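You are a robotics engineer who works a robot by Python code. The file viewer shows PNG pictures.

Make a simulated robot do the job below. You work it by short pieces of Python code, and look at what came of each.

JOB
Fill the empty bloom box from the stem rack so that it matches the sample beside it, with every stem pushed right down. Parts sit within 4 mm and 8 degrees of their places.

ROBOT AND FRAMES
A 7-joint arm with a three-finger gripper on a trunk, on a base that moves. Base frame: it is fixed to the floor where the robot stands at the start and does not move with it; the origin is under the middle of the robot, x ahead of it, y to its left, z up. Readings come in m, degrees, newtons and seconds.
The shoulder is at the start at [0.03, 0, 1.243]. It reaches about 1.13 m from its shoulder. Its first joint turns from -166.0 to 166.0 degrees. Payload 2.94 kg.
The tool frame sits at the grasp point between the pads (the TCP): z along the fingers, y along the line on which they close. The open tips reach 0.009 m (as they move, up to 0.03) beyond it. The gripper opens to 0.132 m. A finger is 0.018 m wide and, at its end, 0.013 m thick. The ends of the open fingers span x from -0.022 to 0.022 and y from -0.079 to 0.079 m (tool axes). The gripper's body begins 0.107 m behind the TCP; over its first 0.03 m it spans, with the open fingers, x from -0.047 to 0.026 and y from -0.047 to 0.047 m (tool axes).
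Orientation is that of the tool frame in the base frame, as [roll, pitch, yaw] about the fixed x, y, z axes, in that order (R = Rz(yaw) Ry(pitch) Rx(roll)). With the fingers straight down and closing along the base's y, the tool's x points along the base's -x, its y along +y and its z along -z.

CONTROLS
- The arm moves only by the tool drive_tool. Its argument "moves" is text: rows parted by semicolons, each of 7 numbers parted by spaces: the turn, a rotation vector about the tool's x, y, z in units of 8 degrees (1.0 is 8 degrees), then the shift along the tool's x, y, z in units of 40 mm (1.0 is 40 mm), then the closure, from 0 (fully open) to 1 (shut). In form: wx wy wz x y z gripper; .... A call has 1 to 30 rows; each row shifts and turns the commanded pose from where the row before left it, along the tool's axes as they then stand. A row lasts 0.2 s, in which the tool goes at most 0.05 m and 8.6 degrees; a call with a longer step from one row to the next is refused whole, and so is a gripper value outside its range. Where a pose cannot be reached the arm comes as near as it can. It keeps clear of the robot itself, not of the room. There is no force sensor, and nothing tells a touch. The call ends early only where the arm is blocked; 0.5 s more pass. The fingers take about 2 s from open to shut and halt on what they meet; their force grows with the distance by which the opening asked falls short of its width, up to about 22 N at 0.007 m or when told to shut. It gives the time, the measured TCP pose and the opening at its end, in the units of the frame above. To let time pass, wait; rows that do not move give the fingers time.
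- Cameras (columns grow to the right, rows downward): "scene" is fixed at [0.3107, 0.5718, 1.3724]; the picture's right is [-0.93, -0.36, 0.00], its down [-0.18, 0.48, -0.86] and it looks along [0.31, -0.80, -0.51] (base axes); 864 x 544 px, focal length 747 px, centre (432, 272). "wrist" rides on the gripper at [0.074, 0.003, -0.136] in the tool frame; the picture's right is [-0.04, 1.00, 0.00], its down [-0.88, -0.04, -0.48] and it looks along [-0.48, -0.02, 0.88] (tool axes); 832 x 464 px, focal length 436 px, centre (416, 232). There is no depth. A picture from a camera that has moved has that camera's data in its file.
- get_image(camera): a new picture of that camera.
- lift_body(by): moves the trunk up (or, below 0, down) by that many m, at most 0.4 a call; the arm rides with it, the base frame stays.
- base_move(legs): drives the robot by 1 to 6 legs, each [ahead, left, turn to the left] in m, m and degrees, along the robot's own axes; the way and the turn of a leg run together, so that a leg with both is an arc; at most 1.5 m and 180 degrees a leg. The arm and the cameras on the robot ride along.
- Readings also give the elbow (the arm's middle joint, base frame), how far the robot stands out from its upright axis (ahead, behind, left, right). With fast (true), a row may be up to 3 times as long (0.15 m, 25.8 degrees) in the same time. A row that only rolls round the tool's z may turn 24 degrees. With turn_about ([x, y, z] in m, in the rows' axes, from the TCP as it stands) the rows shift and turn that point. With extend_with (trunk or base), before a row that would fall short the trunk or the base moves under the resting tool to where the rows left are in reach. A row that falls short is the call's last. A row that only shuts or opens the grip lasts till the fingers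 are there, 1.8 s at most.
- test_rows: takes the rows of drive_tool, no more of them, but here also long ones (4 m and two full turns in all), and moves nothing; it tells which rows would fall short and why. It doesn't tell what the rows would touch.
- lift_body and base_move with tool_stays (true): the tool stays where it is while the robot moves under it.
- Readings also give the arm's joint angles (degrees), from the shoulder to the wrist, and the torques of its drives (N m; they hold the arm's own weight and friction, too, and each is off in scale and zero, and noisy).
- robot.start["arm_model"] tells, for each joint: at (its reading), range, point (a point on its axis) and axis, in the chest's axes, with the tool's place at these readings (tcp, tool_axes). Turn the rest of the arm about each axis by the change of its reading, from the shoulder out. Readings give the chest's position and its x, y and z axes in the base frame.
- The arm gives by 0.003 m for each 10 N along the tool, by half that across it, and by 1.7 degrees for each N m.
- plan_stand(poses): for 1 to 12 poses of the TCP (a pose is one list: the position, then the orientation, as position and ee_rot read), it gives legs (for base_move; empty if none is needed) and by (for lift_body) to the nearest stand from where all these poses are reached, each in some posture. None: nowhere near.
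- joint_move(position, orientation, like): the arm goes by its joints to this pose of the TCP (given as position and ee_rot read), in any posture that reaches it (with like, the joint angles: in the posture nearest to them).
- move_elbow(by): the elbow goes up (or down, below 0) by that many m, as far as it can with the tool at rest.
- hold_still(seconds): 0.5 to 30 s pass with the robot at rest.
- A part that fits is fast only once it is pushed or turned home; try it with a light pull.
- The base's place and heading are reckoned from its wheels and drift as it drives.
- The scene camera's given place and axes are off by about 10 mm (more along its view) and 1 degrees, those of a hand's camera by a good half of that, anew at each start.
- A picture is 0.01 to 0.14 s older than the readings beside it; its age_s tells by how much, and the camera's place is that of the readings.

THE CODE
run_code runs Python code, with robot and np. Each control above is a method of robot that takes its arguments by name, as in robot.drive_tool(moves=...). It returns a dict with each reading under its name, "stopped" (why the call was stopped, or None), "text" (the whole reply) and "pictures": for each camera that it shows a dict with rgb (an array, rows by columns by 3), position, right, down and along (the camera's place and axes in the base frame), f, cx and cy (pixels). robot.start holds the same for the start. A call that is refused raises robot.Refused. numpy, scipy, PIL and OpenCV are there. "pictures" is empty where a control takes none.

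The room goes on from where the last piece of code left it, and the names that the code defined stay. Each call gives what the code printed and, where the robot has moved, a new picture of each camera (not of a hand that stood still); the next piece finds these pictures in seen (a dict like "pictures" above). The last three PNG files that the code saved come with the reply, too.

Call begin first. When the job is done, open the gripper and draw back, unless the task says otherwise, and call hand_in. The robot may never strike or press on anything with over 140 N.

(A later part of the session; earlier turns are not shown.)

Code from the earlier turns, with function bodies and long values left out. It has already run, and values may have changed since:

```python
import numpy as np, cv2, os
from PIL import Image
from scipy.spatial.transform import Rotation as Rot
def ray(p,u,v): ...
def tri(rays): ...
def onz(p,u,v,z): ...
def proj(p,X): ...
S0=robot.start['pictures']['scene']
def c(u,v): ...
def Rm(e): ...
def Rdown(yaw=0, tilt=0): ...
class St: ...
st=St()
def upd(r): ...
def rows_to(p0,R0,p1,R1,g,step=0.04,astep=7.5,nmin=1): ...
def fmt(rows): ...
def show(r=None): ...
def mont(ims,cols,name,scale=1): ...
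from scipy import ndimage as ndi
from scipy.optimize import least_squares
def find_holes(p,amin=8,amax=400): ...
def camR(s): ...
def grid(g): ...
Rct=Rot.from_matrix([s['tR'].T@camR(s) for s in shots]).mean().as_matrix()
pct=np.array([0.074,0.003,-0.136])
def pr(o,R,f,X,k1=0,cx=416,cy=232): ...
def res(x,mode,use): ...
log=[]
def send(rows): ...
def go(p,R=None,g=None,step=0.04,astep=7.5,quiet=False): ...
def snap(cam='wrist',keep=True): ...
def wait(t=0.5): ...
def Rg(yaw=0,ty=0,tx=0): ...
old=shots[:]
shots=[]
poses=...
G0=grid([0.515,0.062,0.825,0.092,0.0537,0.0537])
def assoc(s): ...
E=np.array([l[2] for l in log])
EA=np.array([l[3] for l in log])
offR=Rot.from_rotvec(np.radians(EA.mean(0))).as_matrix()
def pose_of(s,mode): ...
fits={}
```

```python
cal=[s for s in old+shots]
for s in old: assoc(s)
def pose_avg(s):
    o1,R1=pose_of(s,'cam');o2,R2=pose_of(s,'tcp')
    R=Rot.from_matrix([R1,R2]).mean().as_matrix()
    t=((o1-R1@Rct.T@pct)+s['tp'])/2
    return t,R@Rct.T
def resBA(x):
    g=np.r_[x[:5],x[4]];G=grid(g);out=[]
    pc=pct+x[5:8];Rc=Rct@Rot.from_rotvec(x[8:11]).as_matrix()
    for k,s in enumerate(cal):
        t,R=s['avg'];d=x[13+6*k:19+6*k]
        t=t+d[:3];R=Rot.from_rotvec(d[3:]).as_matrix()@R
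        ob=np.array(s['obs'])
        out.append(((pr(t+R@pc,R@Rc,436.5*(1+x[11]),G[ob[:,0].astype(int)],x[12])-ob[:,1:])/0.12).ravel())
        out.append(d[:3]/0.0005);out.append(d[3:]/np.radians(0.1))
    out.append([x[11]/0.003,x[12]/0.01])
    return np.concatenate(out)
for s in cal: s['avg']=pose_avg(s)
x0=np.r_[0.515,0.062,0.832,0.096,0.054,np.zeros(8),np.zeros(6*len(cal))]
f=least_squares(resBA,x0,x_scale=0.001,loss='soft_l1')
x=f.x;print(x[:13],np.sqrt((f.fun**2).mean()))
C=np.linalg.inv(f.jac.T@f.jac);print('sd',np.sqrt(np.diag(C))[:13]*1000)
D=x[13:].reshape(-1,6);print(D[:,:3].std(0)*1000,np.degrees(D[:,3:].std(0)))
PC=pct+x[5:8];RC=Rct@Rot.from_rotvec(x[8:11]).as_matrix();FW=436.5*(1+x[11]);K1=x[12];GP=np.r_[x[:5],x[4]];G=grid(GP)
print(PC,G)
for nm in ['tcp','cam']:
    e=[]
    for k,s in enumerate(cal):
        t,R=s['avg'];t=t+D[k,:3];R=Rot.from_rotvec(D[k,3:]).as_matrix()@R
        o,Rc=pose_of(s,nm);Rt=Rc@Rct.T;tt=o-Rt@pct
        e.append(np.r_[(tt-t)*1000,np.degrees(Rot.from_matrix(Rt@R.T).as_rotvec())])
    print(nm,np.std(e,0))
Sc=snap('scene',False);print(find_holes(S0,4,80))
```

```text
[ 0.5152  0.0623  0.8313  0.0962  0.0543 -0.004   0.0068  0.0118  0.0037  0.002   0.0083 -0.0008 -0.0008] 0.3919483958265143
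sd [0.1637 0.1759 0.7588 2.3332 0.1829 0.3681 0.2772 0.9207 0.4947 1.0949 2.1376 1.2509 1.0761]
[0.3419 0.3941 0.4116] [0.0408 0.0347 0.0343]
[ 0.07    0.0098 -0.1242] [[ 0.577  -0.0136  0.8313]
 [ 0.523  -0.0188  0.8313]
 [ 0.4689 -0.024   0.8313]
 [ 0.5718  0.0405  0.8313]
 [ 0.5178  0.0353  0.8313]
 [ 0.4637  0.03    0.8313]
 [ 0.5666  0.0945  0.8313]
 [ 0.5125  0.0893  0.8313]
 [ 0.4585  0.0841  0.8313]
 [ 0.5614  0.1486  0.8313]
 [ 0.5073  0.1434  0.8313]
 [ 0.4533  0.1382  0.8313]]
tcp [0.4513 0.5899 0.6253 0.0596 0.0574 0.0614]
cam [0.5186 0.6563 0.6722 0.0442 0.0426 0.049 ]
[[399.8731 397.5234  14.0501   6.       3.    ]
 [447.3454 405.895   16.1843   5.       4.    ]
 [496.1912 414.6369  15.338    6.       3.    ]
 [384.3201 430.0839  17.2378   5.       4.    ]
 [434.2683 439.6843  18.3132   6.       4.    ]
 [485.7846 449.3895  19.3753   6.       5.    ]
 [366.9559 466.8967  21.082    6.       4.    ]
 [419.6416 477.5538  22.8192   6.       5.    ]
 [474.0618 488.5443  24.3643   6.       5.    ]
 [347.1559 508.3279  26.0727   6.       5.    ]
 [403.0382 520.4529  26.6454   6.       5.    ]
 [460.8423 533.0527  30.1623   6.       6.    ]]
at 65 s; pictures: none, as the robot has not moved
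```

```python
def mk(o,R,f,cx,cy,rgb=None): return dict(position=o,right=R[:,0],down=R[:,1],along=R[:,2],f=f,cx=cx,cy=cy,rgb=rgb)
def wc(s):
    t,R=pose_avg(s); d=mk(t+R@PC,R@RC,FW,416,232,s['rgb']); d['t']=t;d['R']=R; return d
hsS=find_holes(S0,4,80)[:,:2]
RS0=camR(S0)
def resS(x):
    return np.r_[((pr(S0['position']+x[:3],RS0@Rot.from_rotvec(x[3:]).as_matrix(),747.3,G,0,432,272)-hsS)/0.12).ravel(),x[:3]/0.015,x[3:]/0.02]
fs=least_squares(resS,np.zeros(6),x_scale=0.01);print(fs.x,fs.fun.std())
SO=S0['position']+fs.x[:3];SR=RS0@Rot.from_rotvec(fs.x[3:]).as_matrix()
def sc(s=None): return mk(SO,SR,747.3,432,272,None if s is None else s['rgb'])
def look(p,R,**k):
    go(p,R,quiet=True,**k); wait(); return wc(snap('wrist'))
V={}
V['r1']=look([0.68,0.07,0.99],Rg(5,0))
V['r2']=look([0.69,-0.04,0.99],Rg(5,0))
V['r3']=look([0.70,-0.14,0.99],Rg(5,0))
V['r4']=look([0.76,-0.10,1.02],Rg(5,22))
V['r5']=look([0.75,0.03,1.02],Rg(5,22))
V['s1']=look([0.56,-0.18,1.02],Rg(5,22))
V['s2']=look([0.50,-0.18,0.99],Rg(5,0))
mont([V[k]['rgb'] for k in V],2,'a.png')
```

```text
[ 0.0012  0.001   0.0021 -0.0004 -0.0025  0.0046] 0.30286458876553657
STOP stopped in row 3: the arm was blocked; the commanded pose is now the measured one clock: 73.4
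position: [0.7449, -0.1082, 1.0123]
ee_rot: [-179.6, -17.1, -174.6]
width: 0.1321
joint angles: [7.3, 56.8, 7.6, 52.6, -4.0, 79.5, -11.5]
joint torques: [0.96, -38.76, -27.04, -14.48, -0.13, 0.54, -0.18]
elbow: [0.436, -0.05, 1.4267]
joints allow a turn about the tool's z of: [180.0, -160.0]
trunk travel left (down, up): [-0.306, 0.234]
robot x, y, heading: [-0.0029, -0.0011, 0.0]
stands out: [0.874, 0.27, 0.273, 0.27]
chest position: [0.0049, 0.0007, 1.2402]
chest axes: [[1.0, 0.0001, -0.0039], [-0.0001, 1.0, -0.0002], [0.0039, 0.0002, 1.0]]
stopped in row 3: the arm was blocked; the commanded pose is now the measured one
STOP stopped in row 3: the arm was blocked; the commanded pose is now the measured one clock: 75.6
position: [0.7302, -0.0934, 1.0132]
ee_rot: [-179.7, -17.1, -174.7]
width: 0.1321
joint angles: [6.3, 52.9, 9.6, 57.1, -3.8, 76.7, -10.2]
joint torques: [0.8, -38.85, -26.15, -13.12, 0.19, 0.58, -0.21]
elbow: [0.4253, -0.0418, 1.4414]
joints allow a turn about the tool's z of: [180.0, -160.0]
trunk travel left (down, up): [-0.306, 0.234]
robot x, y, heading: [-0.0028, -0.001, 0.0]
stands out: [0.859, 0.27, 0.273, 0.27]
chest position: [0.0075, 0.0002, 1.2415]
chest axes: [[1.0, 0.0003, -0.0059], [-0.0003, 1.0, -0.0001], [0.0059, 0.0001, 1.0]]
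stopped in row 3: the arm was blocked; the commanded pose is now the measured one
at 80 s; pictures: scene, wrist, a.png
```

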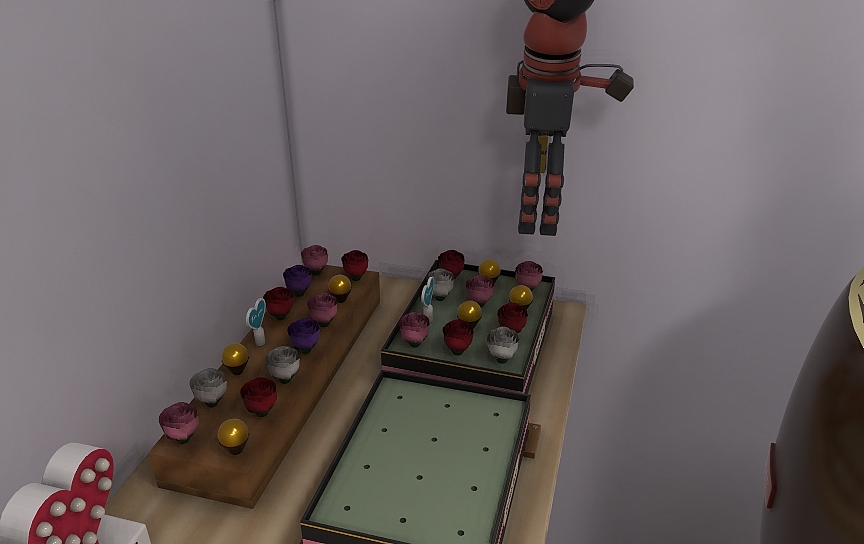

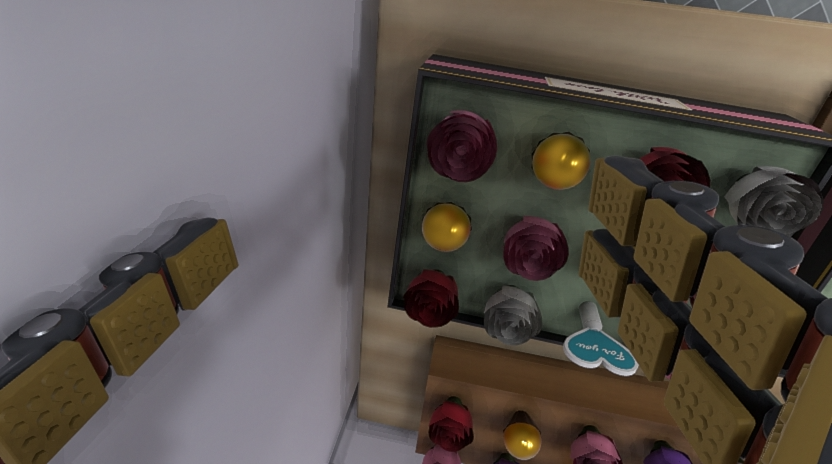

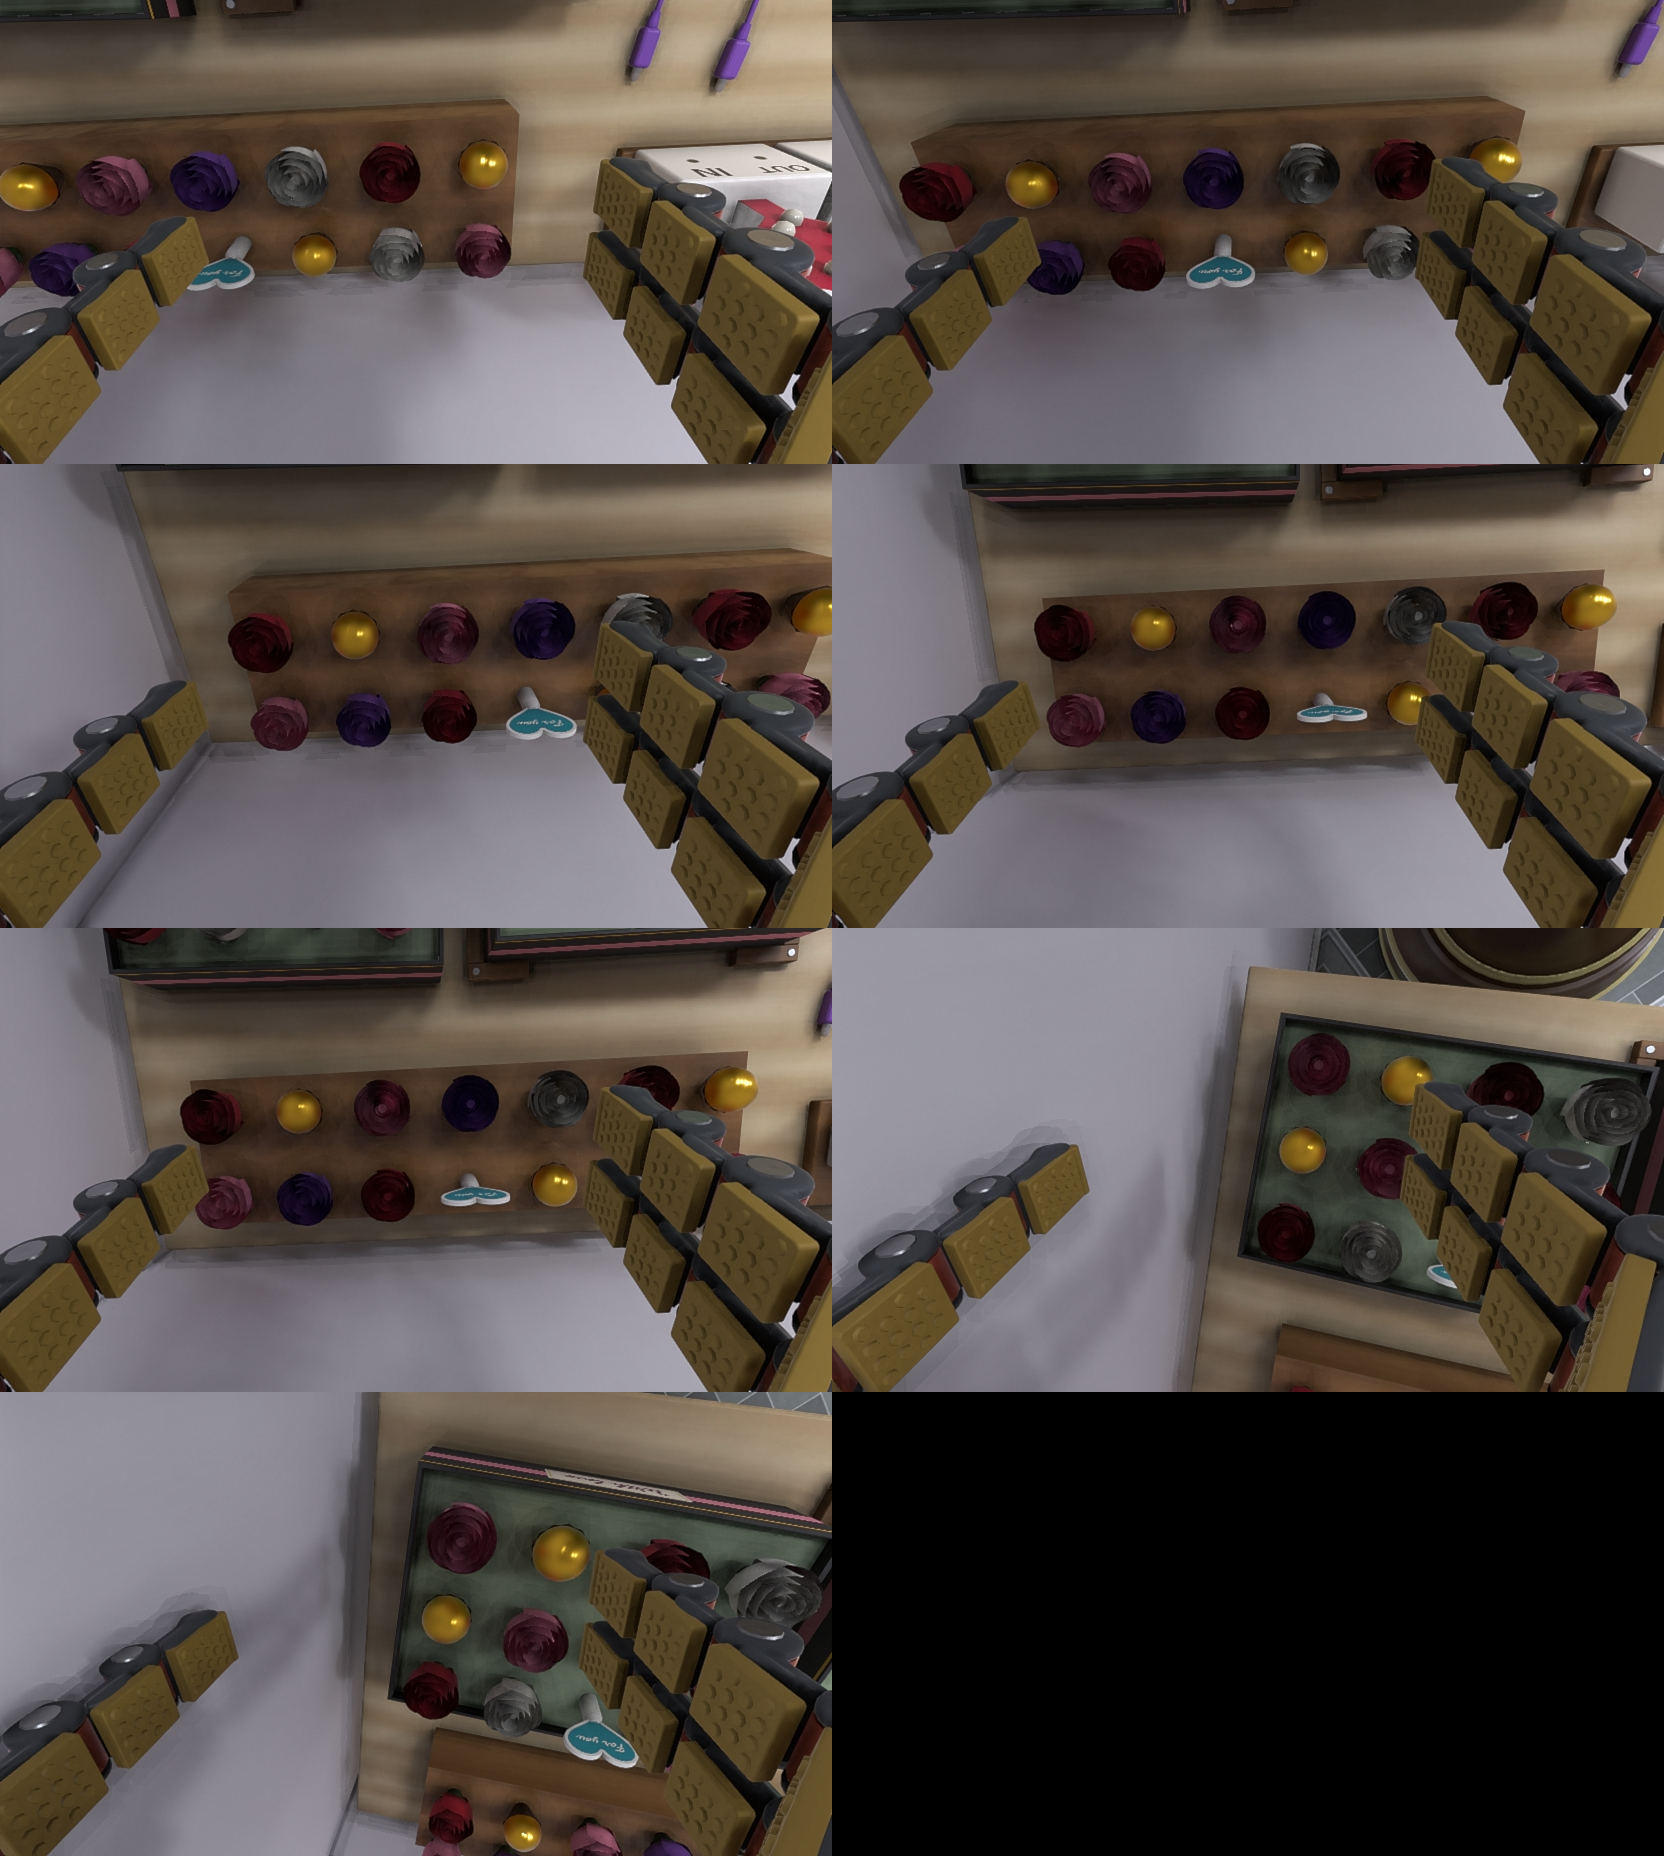

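```python
print(st.last['text'])
class Stop(Exception): pass
def resync(): st.cp=st.p.copy(); st.cR=st.R.copy()
def send(rows):
    for i in range(0,len(rows),30):
        r=upd(robot.drive_tool(moves=fmt(rows[i:i+30])))
        if r['stopped']:
            resync(); print(r['text']); raise Stop(r['stopped'])
    return r
resync()
go(st.p+[0,0.10,0.0],step=0.02)
print(st.last['text'])
```

```text
clock: 80.4
position: [0.5002, -0.2922, 0.9694]
ee_rot: [-170.0, 1.0, -165.4]
width: 0.1312
joint angles: [29.7, 18.5, 30.5, 100.1, -15.4, 23.8, -30.4]
joint torques: [19.1, -21.7, -18.66, -8.66, -0.69, 0.69, 1.19]
elbow: [0.2623, -0.131, 1.5708]
trunk travel left (down, up): [-0.306, 0.234]
robot x, y, heading: [-0.0031, 0.0014, 0.1]
stands out: [0.544, 0.27, 0.281, 0.367]
chest position: [0.007, 0.0043, 1.2414]
chest axes: [[1.0, 0.0014, -0.0052], [-0.0015, 1.0, -0.0044], [0.0052, 0.0045, 1.0]]
at [ 0.5002 -0.1922  0.9694] err mm [-4.2 -9.7  2. ] deg [ 3.83 -0.08 -1.2 ] w 0.132 t 81.9 chest [0.006, -0.0002, 1.2417]
clock: 81.9
position: [0.496, -0.2019, 0.9714]
ee_rot: [-173.7, 2.0, -166.7]
width: 0.132
joint angles: [21.6, 14.1, 32.0, 105.4, -10.0, 23.4, -25.6]
joint torques: [0.77, -23.6, -20.83, -9.12, 0.13, -0.18, -0.08]
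elbow: [0.257, -0.0879, 1.5836]
joints allow a turn about the tool's z of: [200.0, -140.0]
trunk travel left (down, up): [-0.306, 0.234]
robot x, y, heading: [-0.0031, 0.0014, 0.1]
stands out: [0.539, 0.27, 0.272, 0.285]
chest position: [0.006, -0.0002, 1.2417]
chest axes: [[1.0, 0.0014, -0.0041], [-0.0014, 1.0, 0.0006], [0.0041, -0.0006, 1.0]]
at 82 s; pictures: scene, wrist
```

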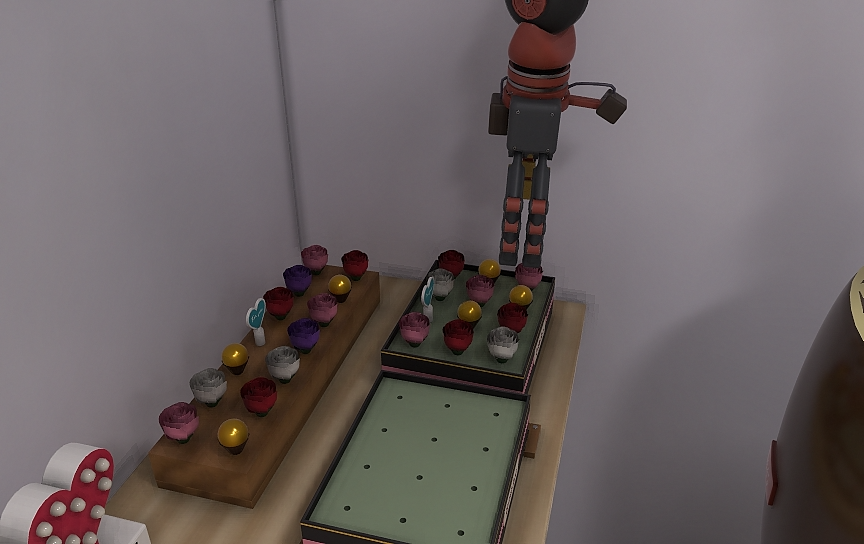

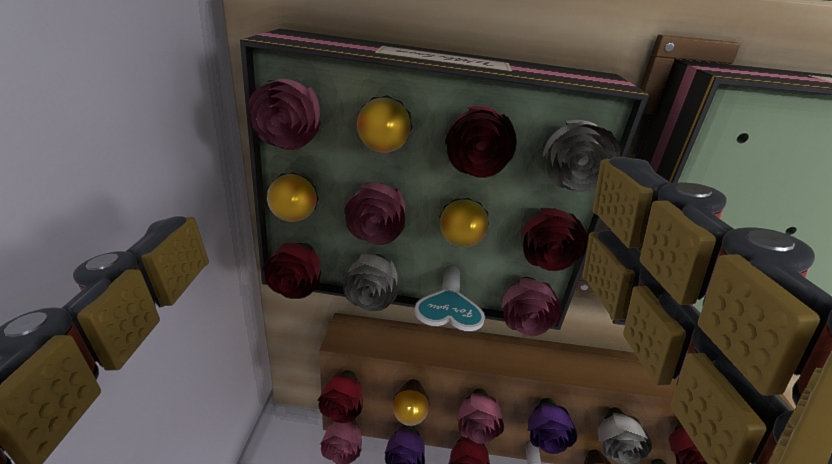

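```python
resync()
go([0.50,0.0,0.98],Rg(5,0)); resync()
go([0.50,0.05,0.96],Rg(5,0)); wait()
def pnp(cam,obs,w=0.15):
    ob=np.array(obs);o0=cam['position'];R0=camR(cam)
    def r(x):
        return np.r_[((pr(o0+x[:3],Rot.from_rotvec(x[3:]).as_matrix()@R0,cam['f'],G[ob[:,0].astype(int)],0,cam['cx'],cam['cy'])-ob[:,1:])/w).ravel(),x[:3]/0.001,x[3:]/np.radians(0.08)]
    f=least_squares(r,np.zeros(6),x_scale=0.001,loss='soft_l1')
    return f.x,f.fun[:-6].std()*w
def assoc2(cam,tol=0.005):
    hs=find_holes(cam,4,600); obs=[]
    if len(hs)==0: return obs
    P=np.array([onz(cam,h[0],h[1],G[0,2]) for h in hs]);dd=np.linalg.norm(P[:,None]-G[None],axis=2)
    for i in range(12):
        j=dd[:,i].argmin()
        if dd[j,i]<tol: obs.append((i,hs[j,0],hs[j,1]))
    return obs
def hole_off(cam):
    ob=assoc2(cam); return np.array([onz(cam,o[1],o[2],G[0,2])-G[o[0]] for o in ob])*1000
for p,R in [([0.50,0.05,0.96],Rg(5,0)),([0.50,0.07,0.94],Rg(5,0)),([0.49,0.04,0.95],Rg(5,0)),([0.5,0.05,0.97],Rg(5,0))]:
    cm=look(p,R); print(hole_off(cm).mean(0),log[-1][2],log[-1][3])
a=GP[3];U=np.array([np.cos(a),np.sin(a),0]);Vv=np.array([-np.sin(a),np.cos(a),0])
# table height from table corner
print(tri([ray(sc(),585.5,304),ray(V['s1'],1248-832,967-928)]))
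for k,uv in [('r2',(1100-832,281)),('r2',(1350-832,274)),('r3',(210,757-464)),('r3',(500,745-464)),('r3',(150,560-464)),('r1',(560,266))]:
    X=onz(V[k],*uv,0.775);print(X,X@U,X@Vv)
```

```text
at [0.5  0.   0.98] err mm [0.9 0.6 1.3] deg [0.17 0.32 0.2 ] w 0.132 t 84.2 chest [0.0055, 0.0017, 1.2412]
at [0.5  0.05 0.96] err mm [-0.3 -2.8  1.6] deg [-0.2  -0.02 -0.4 ] w 0.132 t 85.2 chest [0.0055, 0.0017, 1.2412]
[-0.7496  0.1423  0.    ] [-0.3 -2.5  1.4] [-0.0996 -0.0084 -0.4   ]
[-0.3985  0.0076  0.    ] [ 1.5 -3.   1.7] [-0.0996 -0.0084 -0.4   ]
[0.6127 0.2121 0.    ] [-1.3 -2.6  3.3] [ 0.0254 -0.2989 -0.3   ]
[-0.9942  0.2139  0.    ] [-3.3 -2.5  1.2] [-0.1908 -0.1166 -0.3002]
(array([ 0.431 , -0.3486,  0.7831]), [np.float64(0.0009020620981718664), np.float64(0.0009020620981718177)])
[ 0.8567 -0.1655  0.775 ] 0.8367858857297479 -0.24701225719698705
[0.8387 0.0664 0.775 ] 0.8411866460945394 -0.014504489596566982
[ 0.8858 -0.3201  0.775 ] 0.8509577068879596 -0.4037878089970437
[ 0.8603 -0.046   0.775 ] 0.8518953047108218 -0.1284990698671339
[ 0.7039 -0.3329  0.775 ] 0.668671755850184 -0.398975015752384
[0.8214 0.2159 0.775 ] 0.8383888174259311 0.13601281978620502
at 91 s; pictures: scene, wrist
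```

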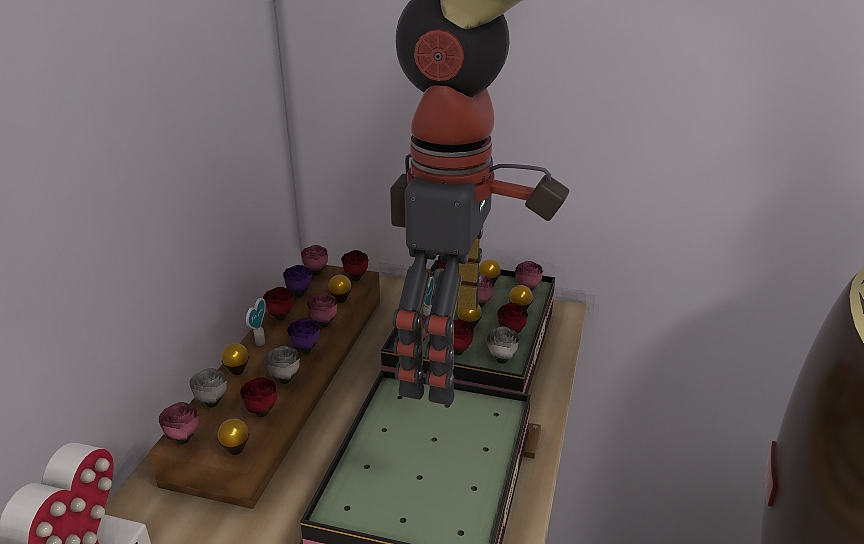

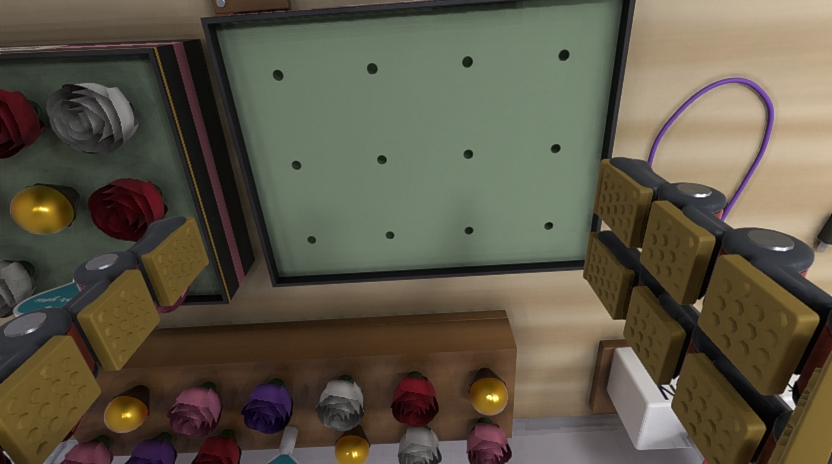

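```python
def safe(p,R):
    for q,r in [((0,0,-0.268),0.06),((0.074,0,-0.136),0.035),((-0.03,0,-0.13),0.04),((0,0.06,-0.03),0.03),((0,-0.06,-0.03),0.03)]:
        X=p+R@np.array(q)
        if X@U+r>0.845 or X@Vv-r<-0.375: raise Stop('too near wall %s %s'%(q,X))
_go=go
def go(p,R=None,**k):
    p=np.array(p,float);R=st.cR if R is None else R
    rv=Rot.from_matrix(st.cR.T@R).as_rotvec()
    for t in np.linspace(0.1,1,10): safe(st.cp+(p-st.cp)*t,st.cR@Rot.from_rotvec(rv*t).as_matrix())
    return _go(p,R,**k)
def balls(cam):
    hsv=cv2.cvtColor(cam['rgb'],cv2.COLOR_RGB2HSV)
    m=(hsv[...,0]>=16)&(hsv[...,0]<=32)&(hsv[...,1]>185)&(hsv[...,2]>55)
    m=ndi.binary_fill_holes(ndi.binary_opening(m,iterations=1))
    cs,_=cv2.findContours(m.astype(np.uint8),cv2.RETR_EXTERNAL,cv2.CHAIN_APPROX_NONE);out=[]
    for cn in cs:
        if cv2.contourArea(cn)<150: continue
        pts=cn[:,0]+0.5; ce=pts.mean(0); pts=pts+0.5*(pts-ce)/np.linalg.norm(pts-ce,axis=1)[:,None]
        D=np.array([ray(cam,*q)[1] for q in pts])
        w=np.ones(len(D))
        for it in range(5):
            n=np.linalg.lstsq(D*w[:,None],w,rcond=None)[0];th=np.arccos(1/np.linalg.norm(n));n/=np.linalg.norm(n)
            e=(np.arccos(D@n)-th)*cam['f'];w=1/(1+(e/0.6)**2)
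        if e.std()<1.0: out.append((n,th,e.std(),ce))
    return out
calc=[wc(s) for s in shots[:17]+old]
allc=calc+[V[k] for k in ['r1','r2','r3','r4','r5']]+[wc(s) for s in shots[-4:]]+[sc(S0)]
guess={'A':(0.715,-0.153),'B':(0.756,0.024),'C':(0.688,0.13),'s1':(0.556,-0.28),'s2':(0.498,-0.23),'s3':(0.548,-0.17)}
rr={k:[] for k in guess}
for cm in allc:
    for n,th,e,ce in balls(cm):
        X=cm['position']+n*(0.862-cm['position'][2])/n[2]
        for k,g in guess.items():
            if np.linalg.norm(X[:2]-g)<0.025: rr[k].append((cm['position'],n,th))
BL={}
for k in rr:
    if len(rr[k])<2: print(k,len(rr[k]));continue
    X,e=tri([r[:2] for r in rr[k]]);BL[k]=X
    print(k,len(e),X,X@U,X@Vv,'res',np.mean(e)*1000,'rad',np.median([np.linalg.norm(X-o)*np.sin(th) for o,n,th in rr[k]]))
```

```text
A 14 [ 0.7277 -0.1703  0.8537] 0.7080033972523507 -0.2394503160575771 res 0.7946892055252007 rad 0.012200187158226452
B 9 [0.7715 0.0096 0.853 ] 0.768839560564254 -0.06459998846639266 res 0.6387794604478604 rad 0.012379332191504444
C 19 [0.7009 0.12   0.8524] 0.7092227289885114 0.052037650869405844 res 0.565005197929179 rad 0.012636804012155342
s1 1
s2 4 [ 0.4974 -0.2255  0.8549] 0.4733985907352433 -0.2722595334795733 res 0.4465841172302731 rad 0.012646522677048612
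s3 7 [ 0.5474 -0.1678  0.8549] 0.528742800826356 -0.21957927649537107 res 0.7199741138546838 rad 0.013020470907136665
at 91 s; pictures: none, as the robot has not moved
```

```python
def grip(g,n=1):
    st.g=g; r=send([[0,0,0,0,0,0,g]]*n); return wait(0.5)['width']
go([0.48,0.13,1.02],Rg(-69,0))
ims=[];ws=[];FS={}
for g in [0,0.5,0.65,0.72,0.8,0.9,1.0]:
    w=grip(g); s=snap('scene',False); wv=snap('wrist',False); print(g,w,st.p); FS[g]=(s,wv,w)
    im=s['rgb'].copy(); uv=proj(sc(),st.p); 
    x0,y0=int(uv[0])-110,int(uv[1])-170
    cr=cv2.resize(im[y0:y0+240,x0:x0+220],None,fx=2,fy=2,interpolation=cv2.INTER_CUBIC)
    for dz in [0,0.01,0.02,0.03]:
        q=(proj(sc(),st.p+st.R@[0,0,dz])-[x0,y0])*2; cv2.circle(cr,(int(q[0]),int(q[1])),2,(0,255,0),-1)
    ims.append(cr);ws.append(wv['rgb'])
mont(ims,4,'a.png');mont(ws[1:],2,'b.png')
```

```text
at [0.48 0.13 1.02] err mm [-0.7 -2.1 -0.8] deg [ 0.16 -0.15 -0.3 ] w 0.132 t 93.7 chest [0.0038, 0.0043, 1.2411]
0 0.132 [0.4791 0.128  1.0193]
0.5 0.0655 [0.4789 0.1282 1.0205]
0.65 0.0467 [0.4795 0.128  1.0208]
0.72 0.0367 [0.4792 0.128  1.0206]
0.8 0.0266 [0.479  0.1281 1.0204]
0.9 0.0137 [0.4794 0.1291 1.019 ]
1.0 0.0003 [0.4792 0.1291 1.0188]
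at 103 s; pictures: scene, wrist, a.png, b.png
```

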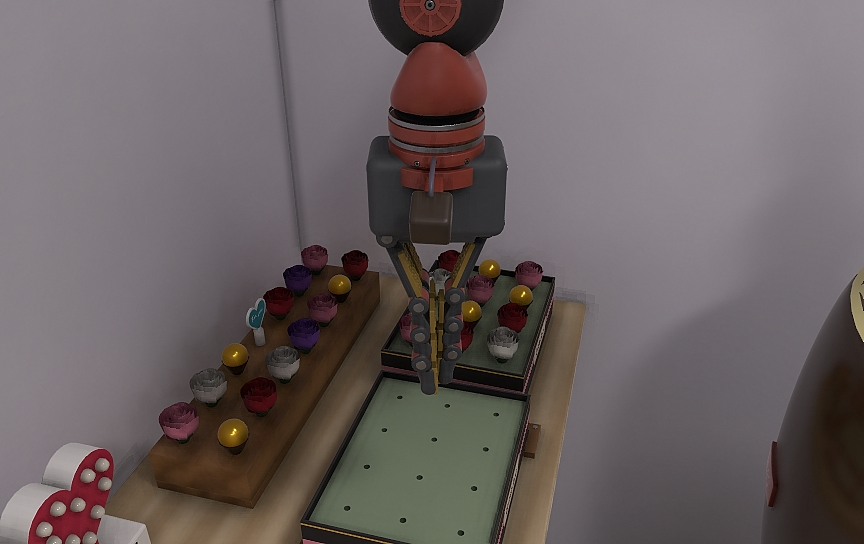

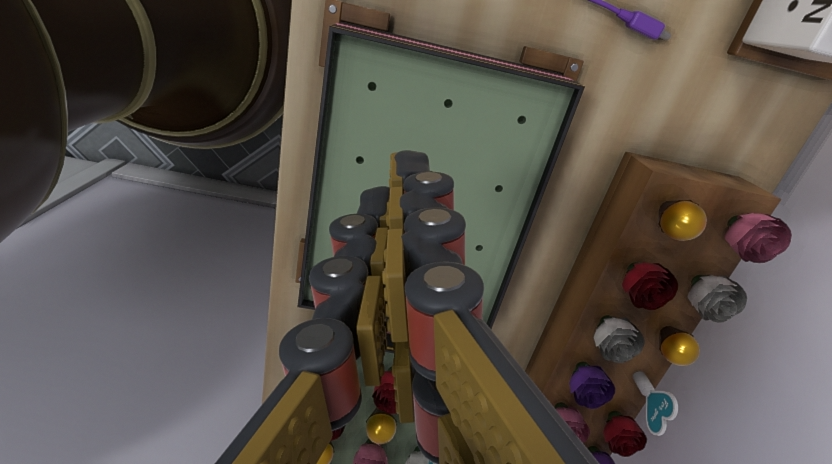

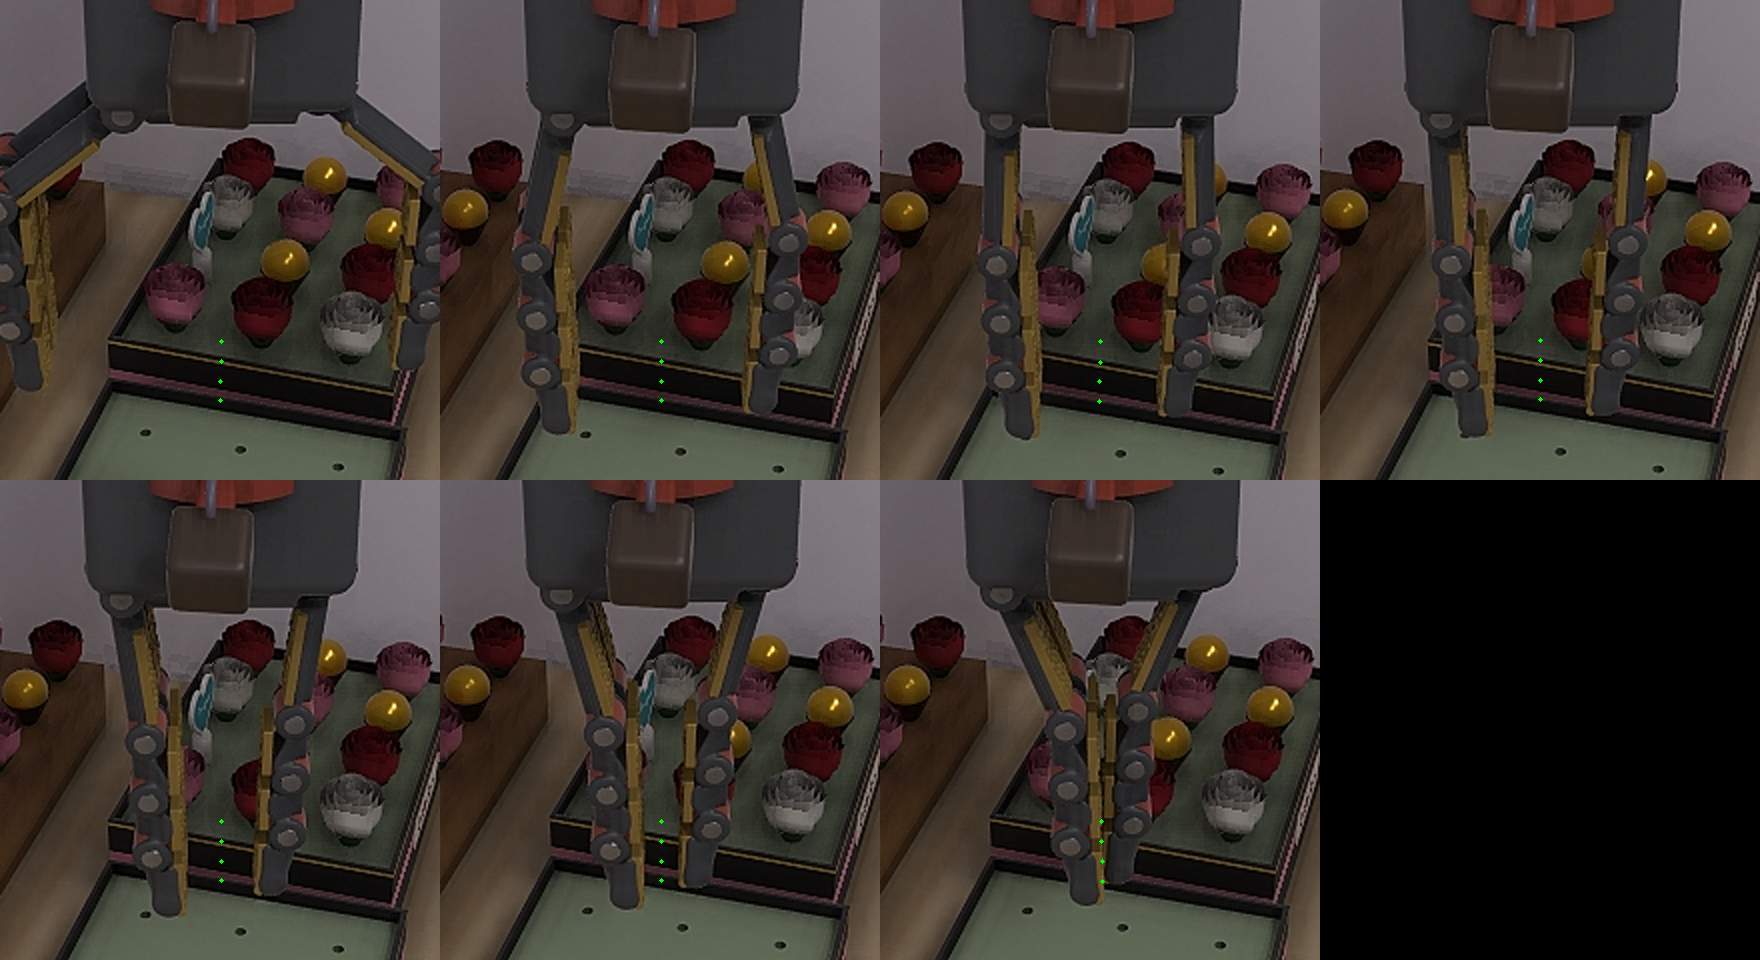

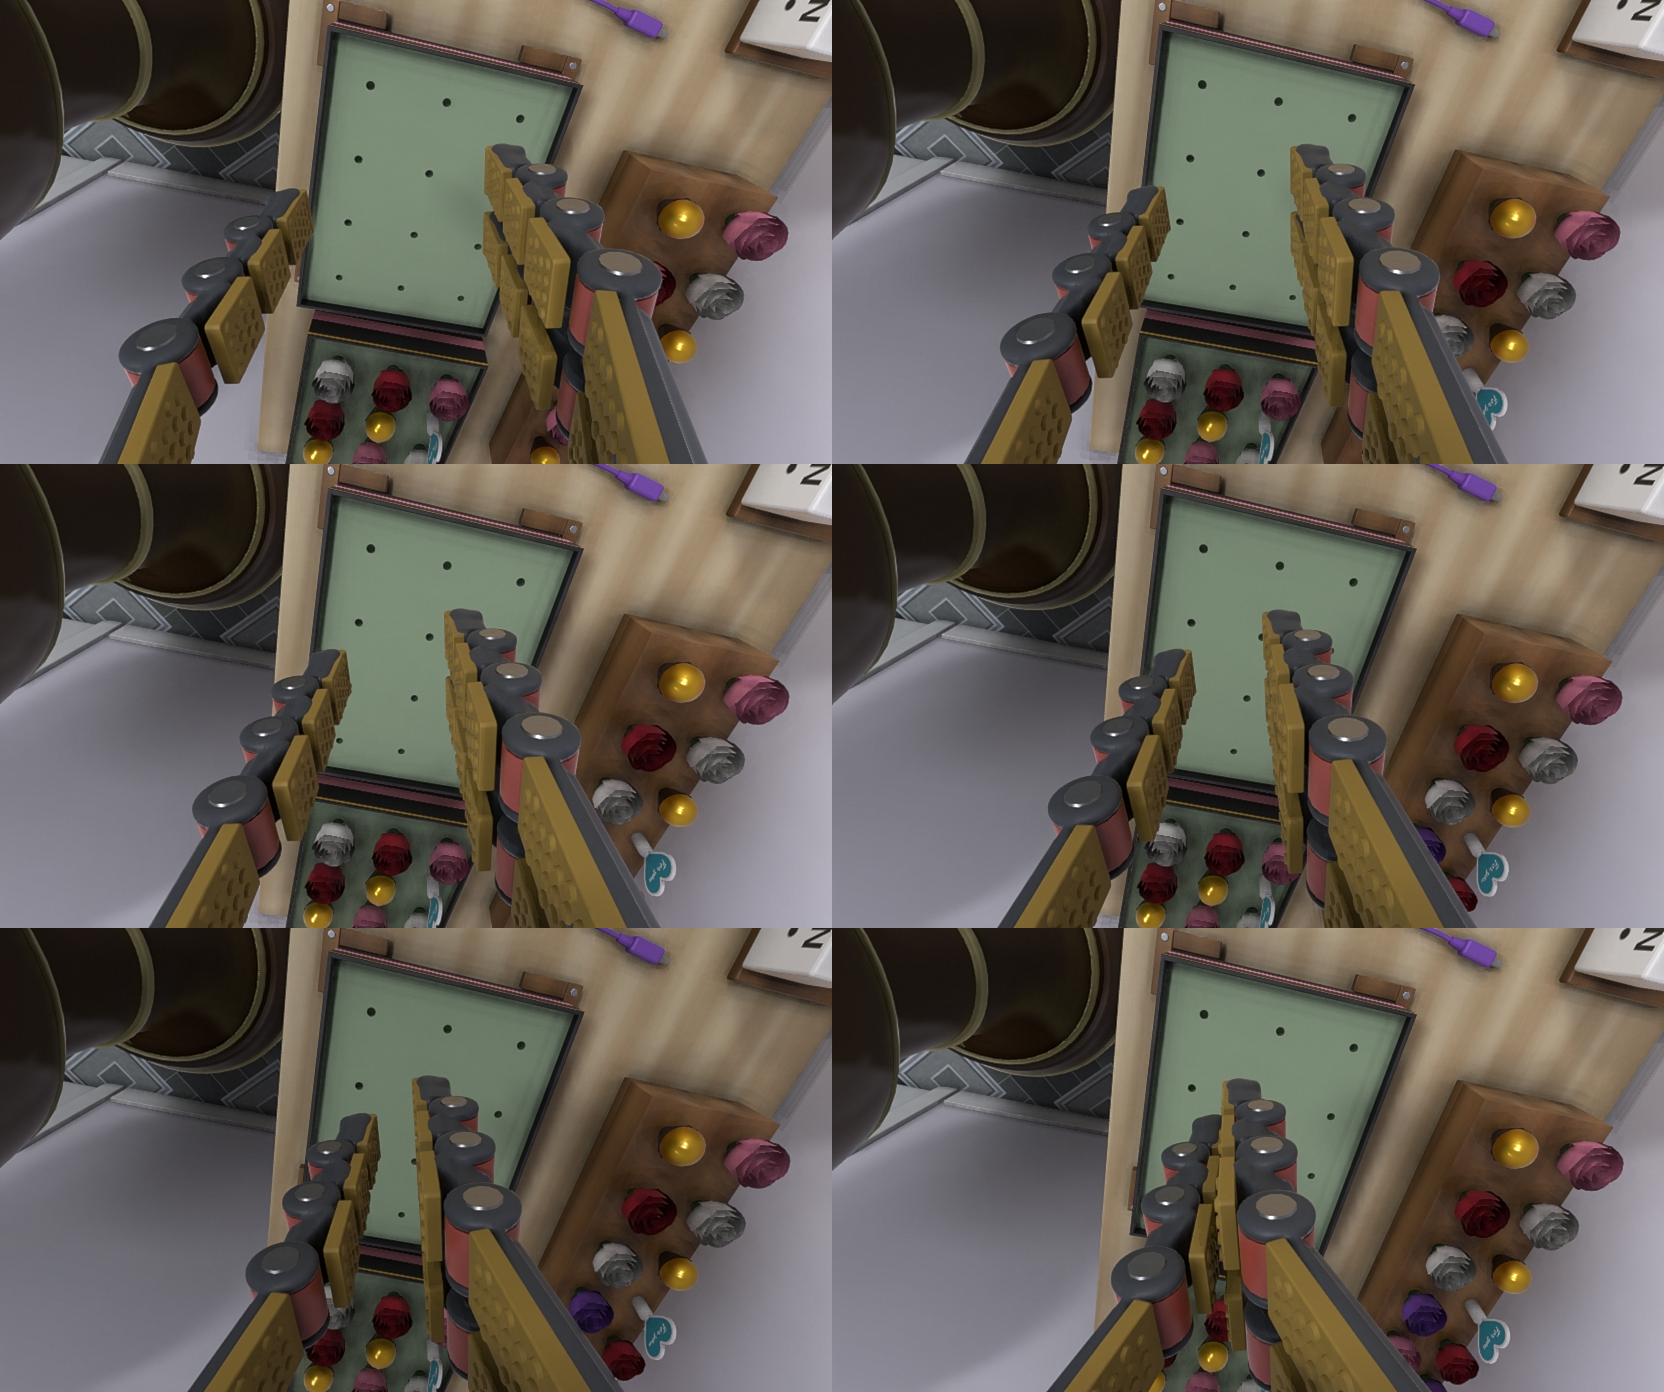

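```python
TC=mk(PC,RC,FW,416,232)
def onplane(cam,u,v,ax,val):
    o,d=ray(cam,u,v);return o+d*(val-o[ax])/d[ax]
print('2f tip',onplane(TC,445,610-464,0,0.022),'1f tip',onplane(TC,347,650-464,0,0.009))
def T(u,v,z): return U*u+Vv*v+np.array([0,0,z])
RK={}
for k in range(7):
    RK['f%d'%k]=T(0.7087,0.052-k*0.0583,0.829);RK['b%d'%k]=T(0.7688,0.052-k*0.0583,0.829)
def overlay(cam,items,box,sc_=4):
    x0,y0,x1,y1=box
    im=cv2.resize(cam['rgb'][y0:y1,x0:x1],None,fx=sc_,fy=sc_,interpolation=cv2.INTER_CUBIC)
    im=np.clip(255*(im/255.)**0.75,0,255).astype(np.uint8)
    for X,r,col in items:
        if r==0:
            q=(proj(cam,X)-[x0,y0])*sc_-0.5; cv2.circle(im,(int(round(q[0])),int(round(q[1]))),2,col,-1)
        else:
            pts=np.array([(proj(cam,X+r*np.array([np.cos(t),np.sin(t),0]))-[x0,y0])*sc_-0.5 for t in np.linspace(0,2*np.pi,40)])
            cv2.polylines(im,[(pts*16).astype(np.int32)],True,col,1,cv2.LINE_AA,4)
    return im
it=[]
for k,X in RK.items():
    it+=[(X+[0,0,z],0,(0,255,0)) for z in [0,0.01,0.02,0.03,0.04]]+[(X+[0,0,0.028],0.017,(0,255,255))]
Image.fromarray(overlay(sc(S0),it,(150,290,330,470),6)).save('a.png')
Image.fromarray(overlay(V['r2'],it,(50,120,700,310),3)).save('b.png')
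Image.fromarray(overlay(calc[3],it,(110,330,530,464),4)).save('c.png')
```

```text
2f tip [0.022  0.0189 0.0306] 1f tip [ 0.009  -0.0183  0.0288]
at 103 s; pictures: a.png, b.png, c.png
```

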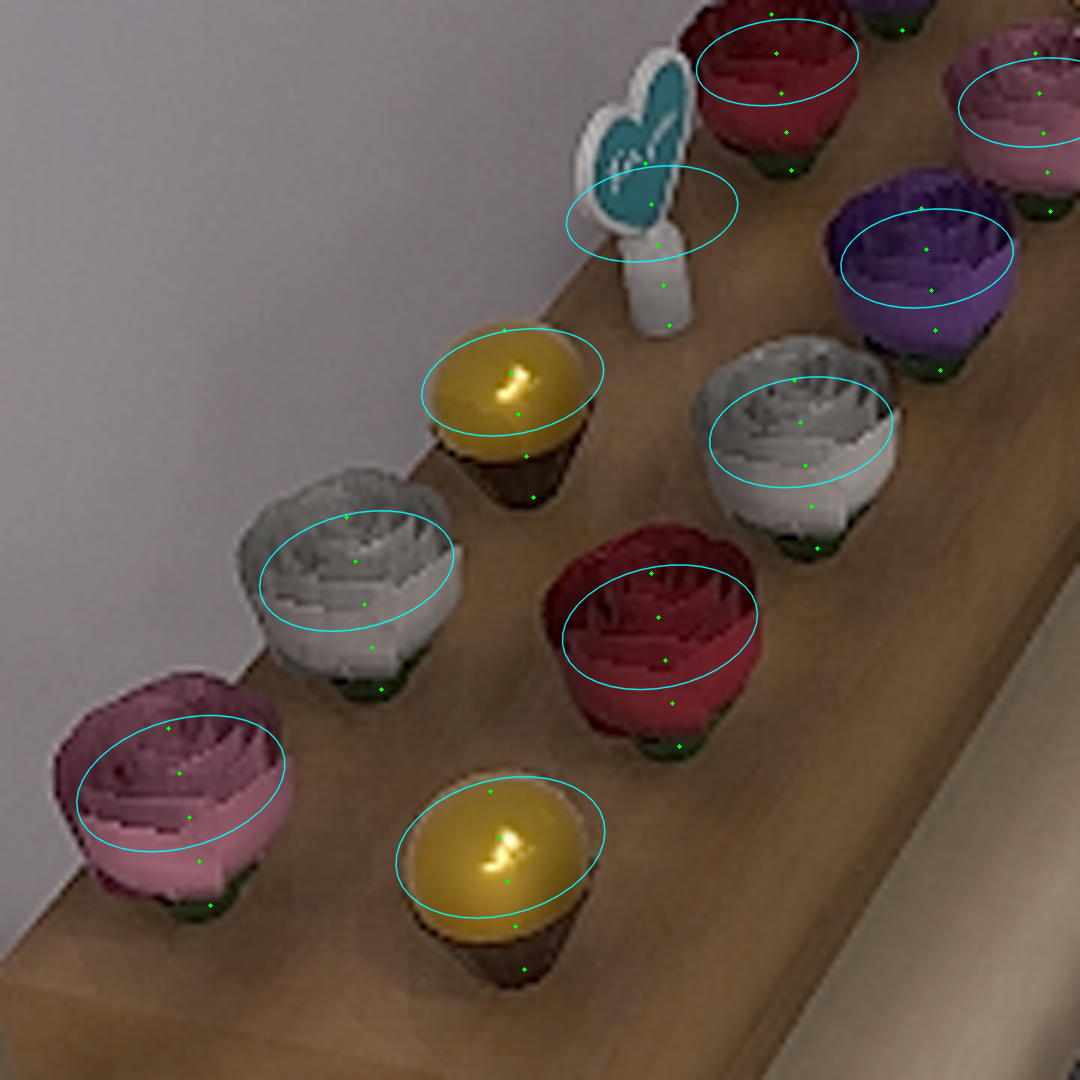

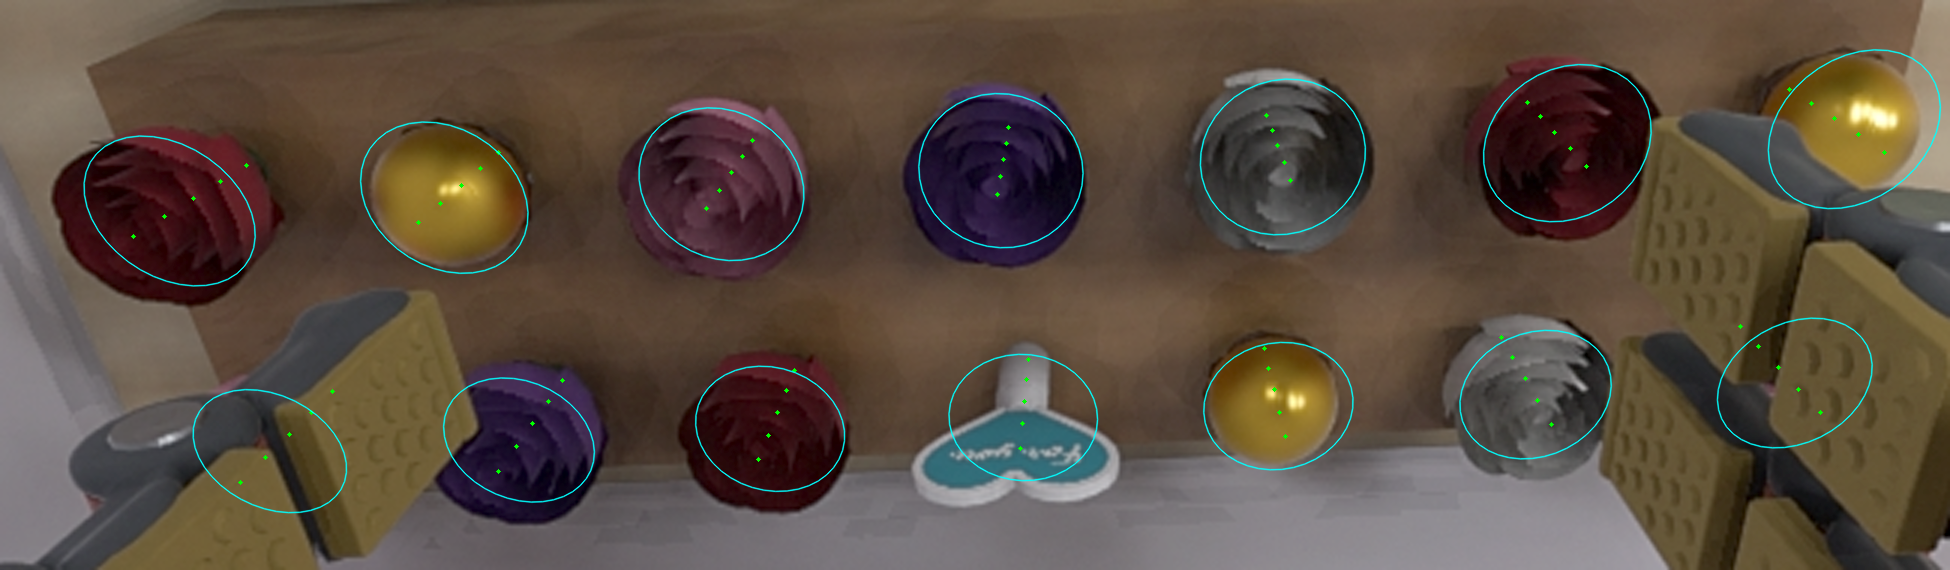

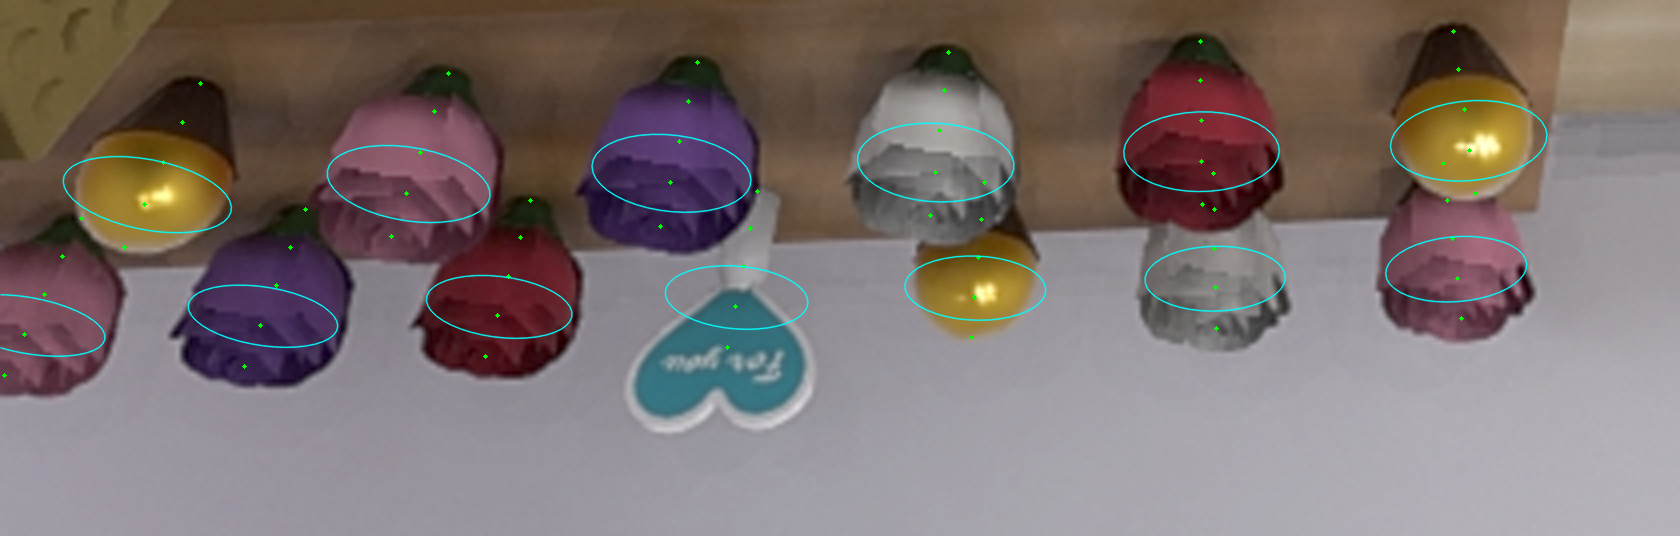

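```python
YAW=np.degrees(a)
def gw(w): return 1-w/0.132
def safe(p,R):
    hw=(1-st.g)*0.066
    for q,r in [((0,0,-0.268),0.06),((0.074,0,-0.136),0.035),((-0.03,0,-0.13),0.04),((0,hw,0),0.025),((0,-hw,0),0.025)]:
        X=p+R@np.array(q)
        if X@U+r>0.845 or X@Vv-r<-0.375: raise Stop('too near wall %s %s'%(q,X))
st.bp=np.zeros(3); st.bR=np.eye(3)   # command = wanted + bias
def meas():
    cm=wc(snap('wrist',False)); return cm
def mv(p,R,**k):
    k.setdefault('quiet',True); st.wp=np.array(p,float); st.wR=R
    return go(st.wp+st.bp,st.bR@R,**k)
def fine(p,R,tol=0.0007,n=3,v=True,**k):
    p=np.array(p,float)
    for i in range(n+1):
        mv(p,R,**k); wait(); cm=meas(); e=cm['t']-p; ea=Rot.from_matrix(cm['R']@R.T).as_rotvec()
        if v: print('  fine',i,(e*1000).round(1),np.degrees(ea).round(2))
        if (np.abs(e[:2]).max()<tol and abs(e[2])<0.0012 and np.abs(ea).max()<np.radians(0.4)) or i==n: break
        st.bp=st.bp-0.7*e; st.bR=Rot.from_rotvec(-0.7*ea).as_matrix()@st.bR
    return cm
for k in RK: RK[k][2]=0.830
R0=Rg(YAW)
go([0.55,0.08,1.0],R0,g=gw(0.045))
X=RK['f1']
mv([X[0],X[1],0.96],R0)
cm=fine([X[0],X[1],0.91],R0)
print(st.last['width'])
it=[(X+[0,0,0.036],0,(0,255,0)),(X+[0,0,0.03],0.0185,(0,255,255))]
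Image.fromarray(overlay(cm,it,(270,80,570,320),3)).save('a.png')
```

```text
at [0.55 0.08 1.  ] err mm [-2.2  0.4 -0.4] deg [-0.   -0.   -0.41] w 0.0448 t 105.6 chest [0.0062, 0.0029, 1.2407]
  fine 0 [ 0.7 -2.6 -0.1] [ 0.02 -0.03 -0.45]
  fine 1 [-0.7 -0.   0.7] [-0.05 -0.02  0.04]
0.0448
at 111 s; pictures: scene, wrist, a.png
```

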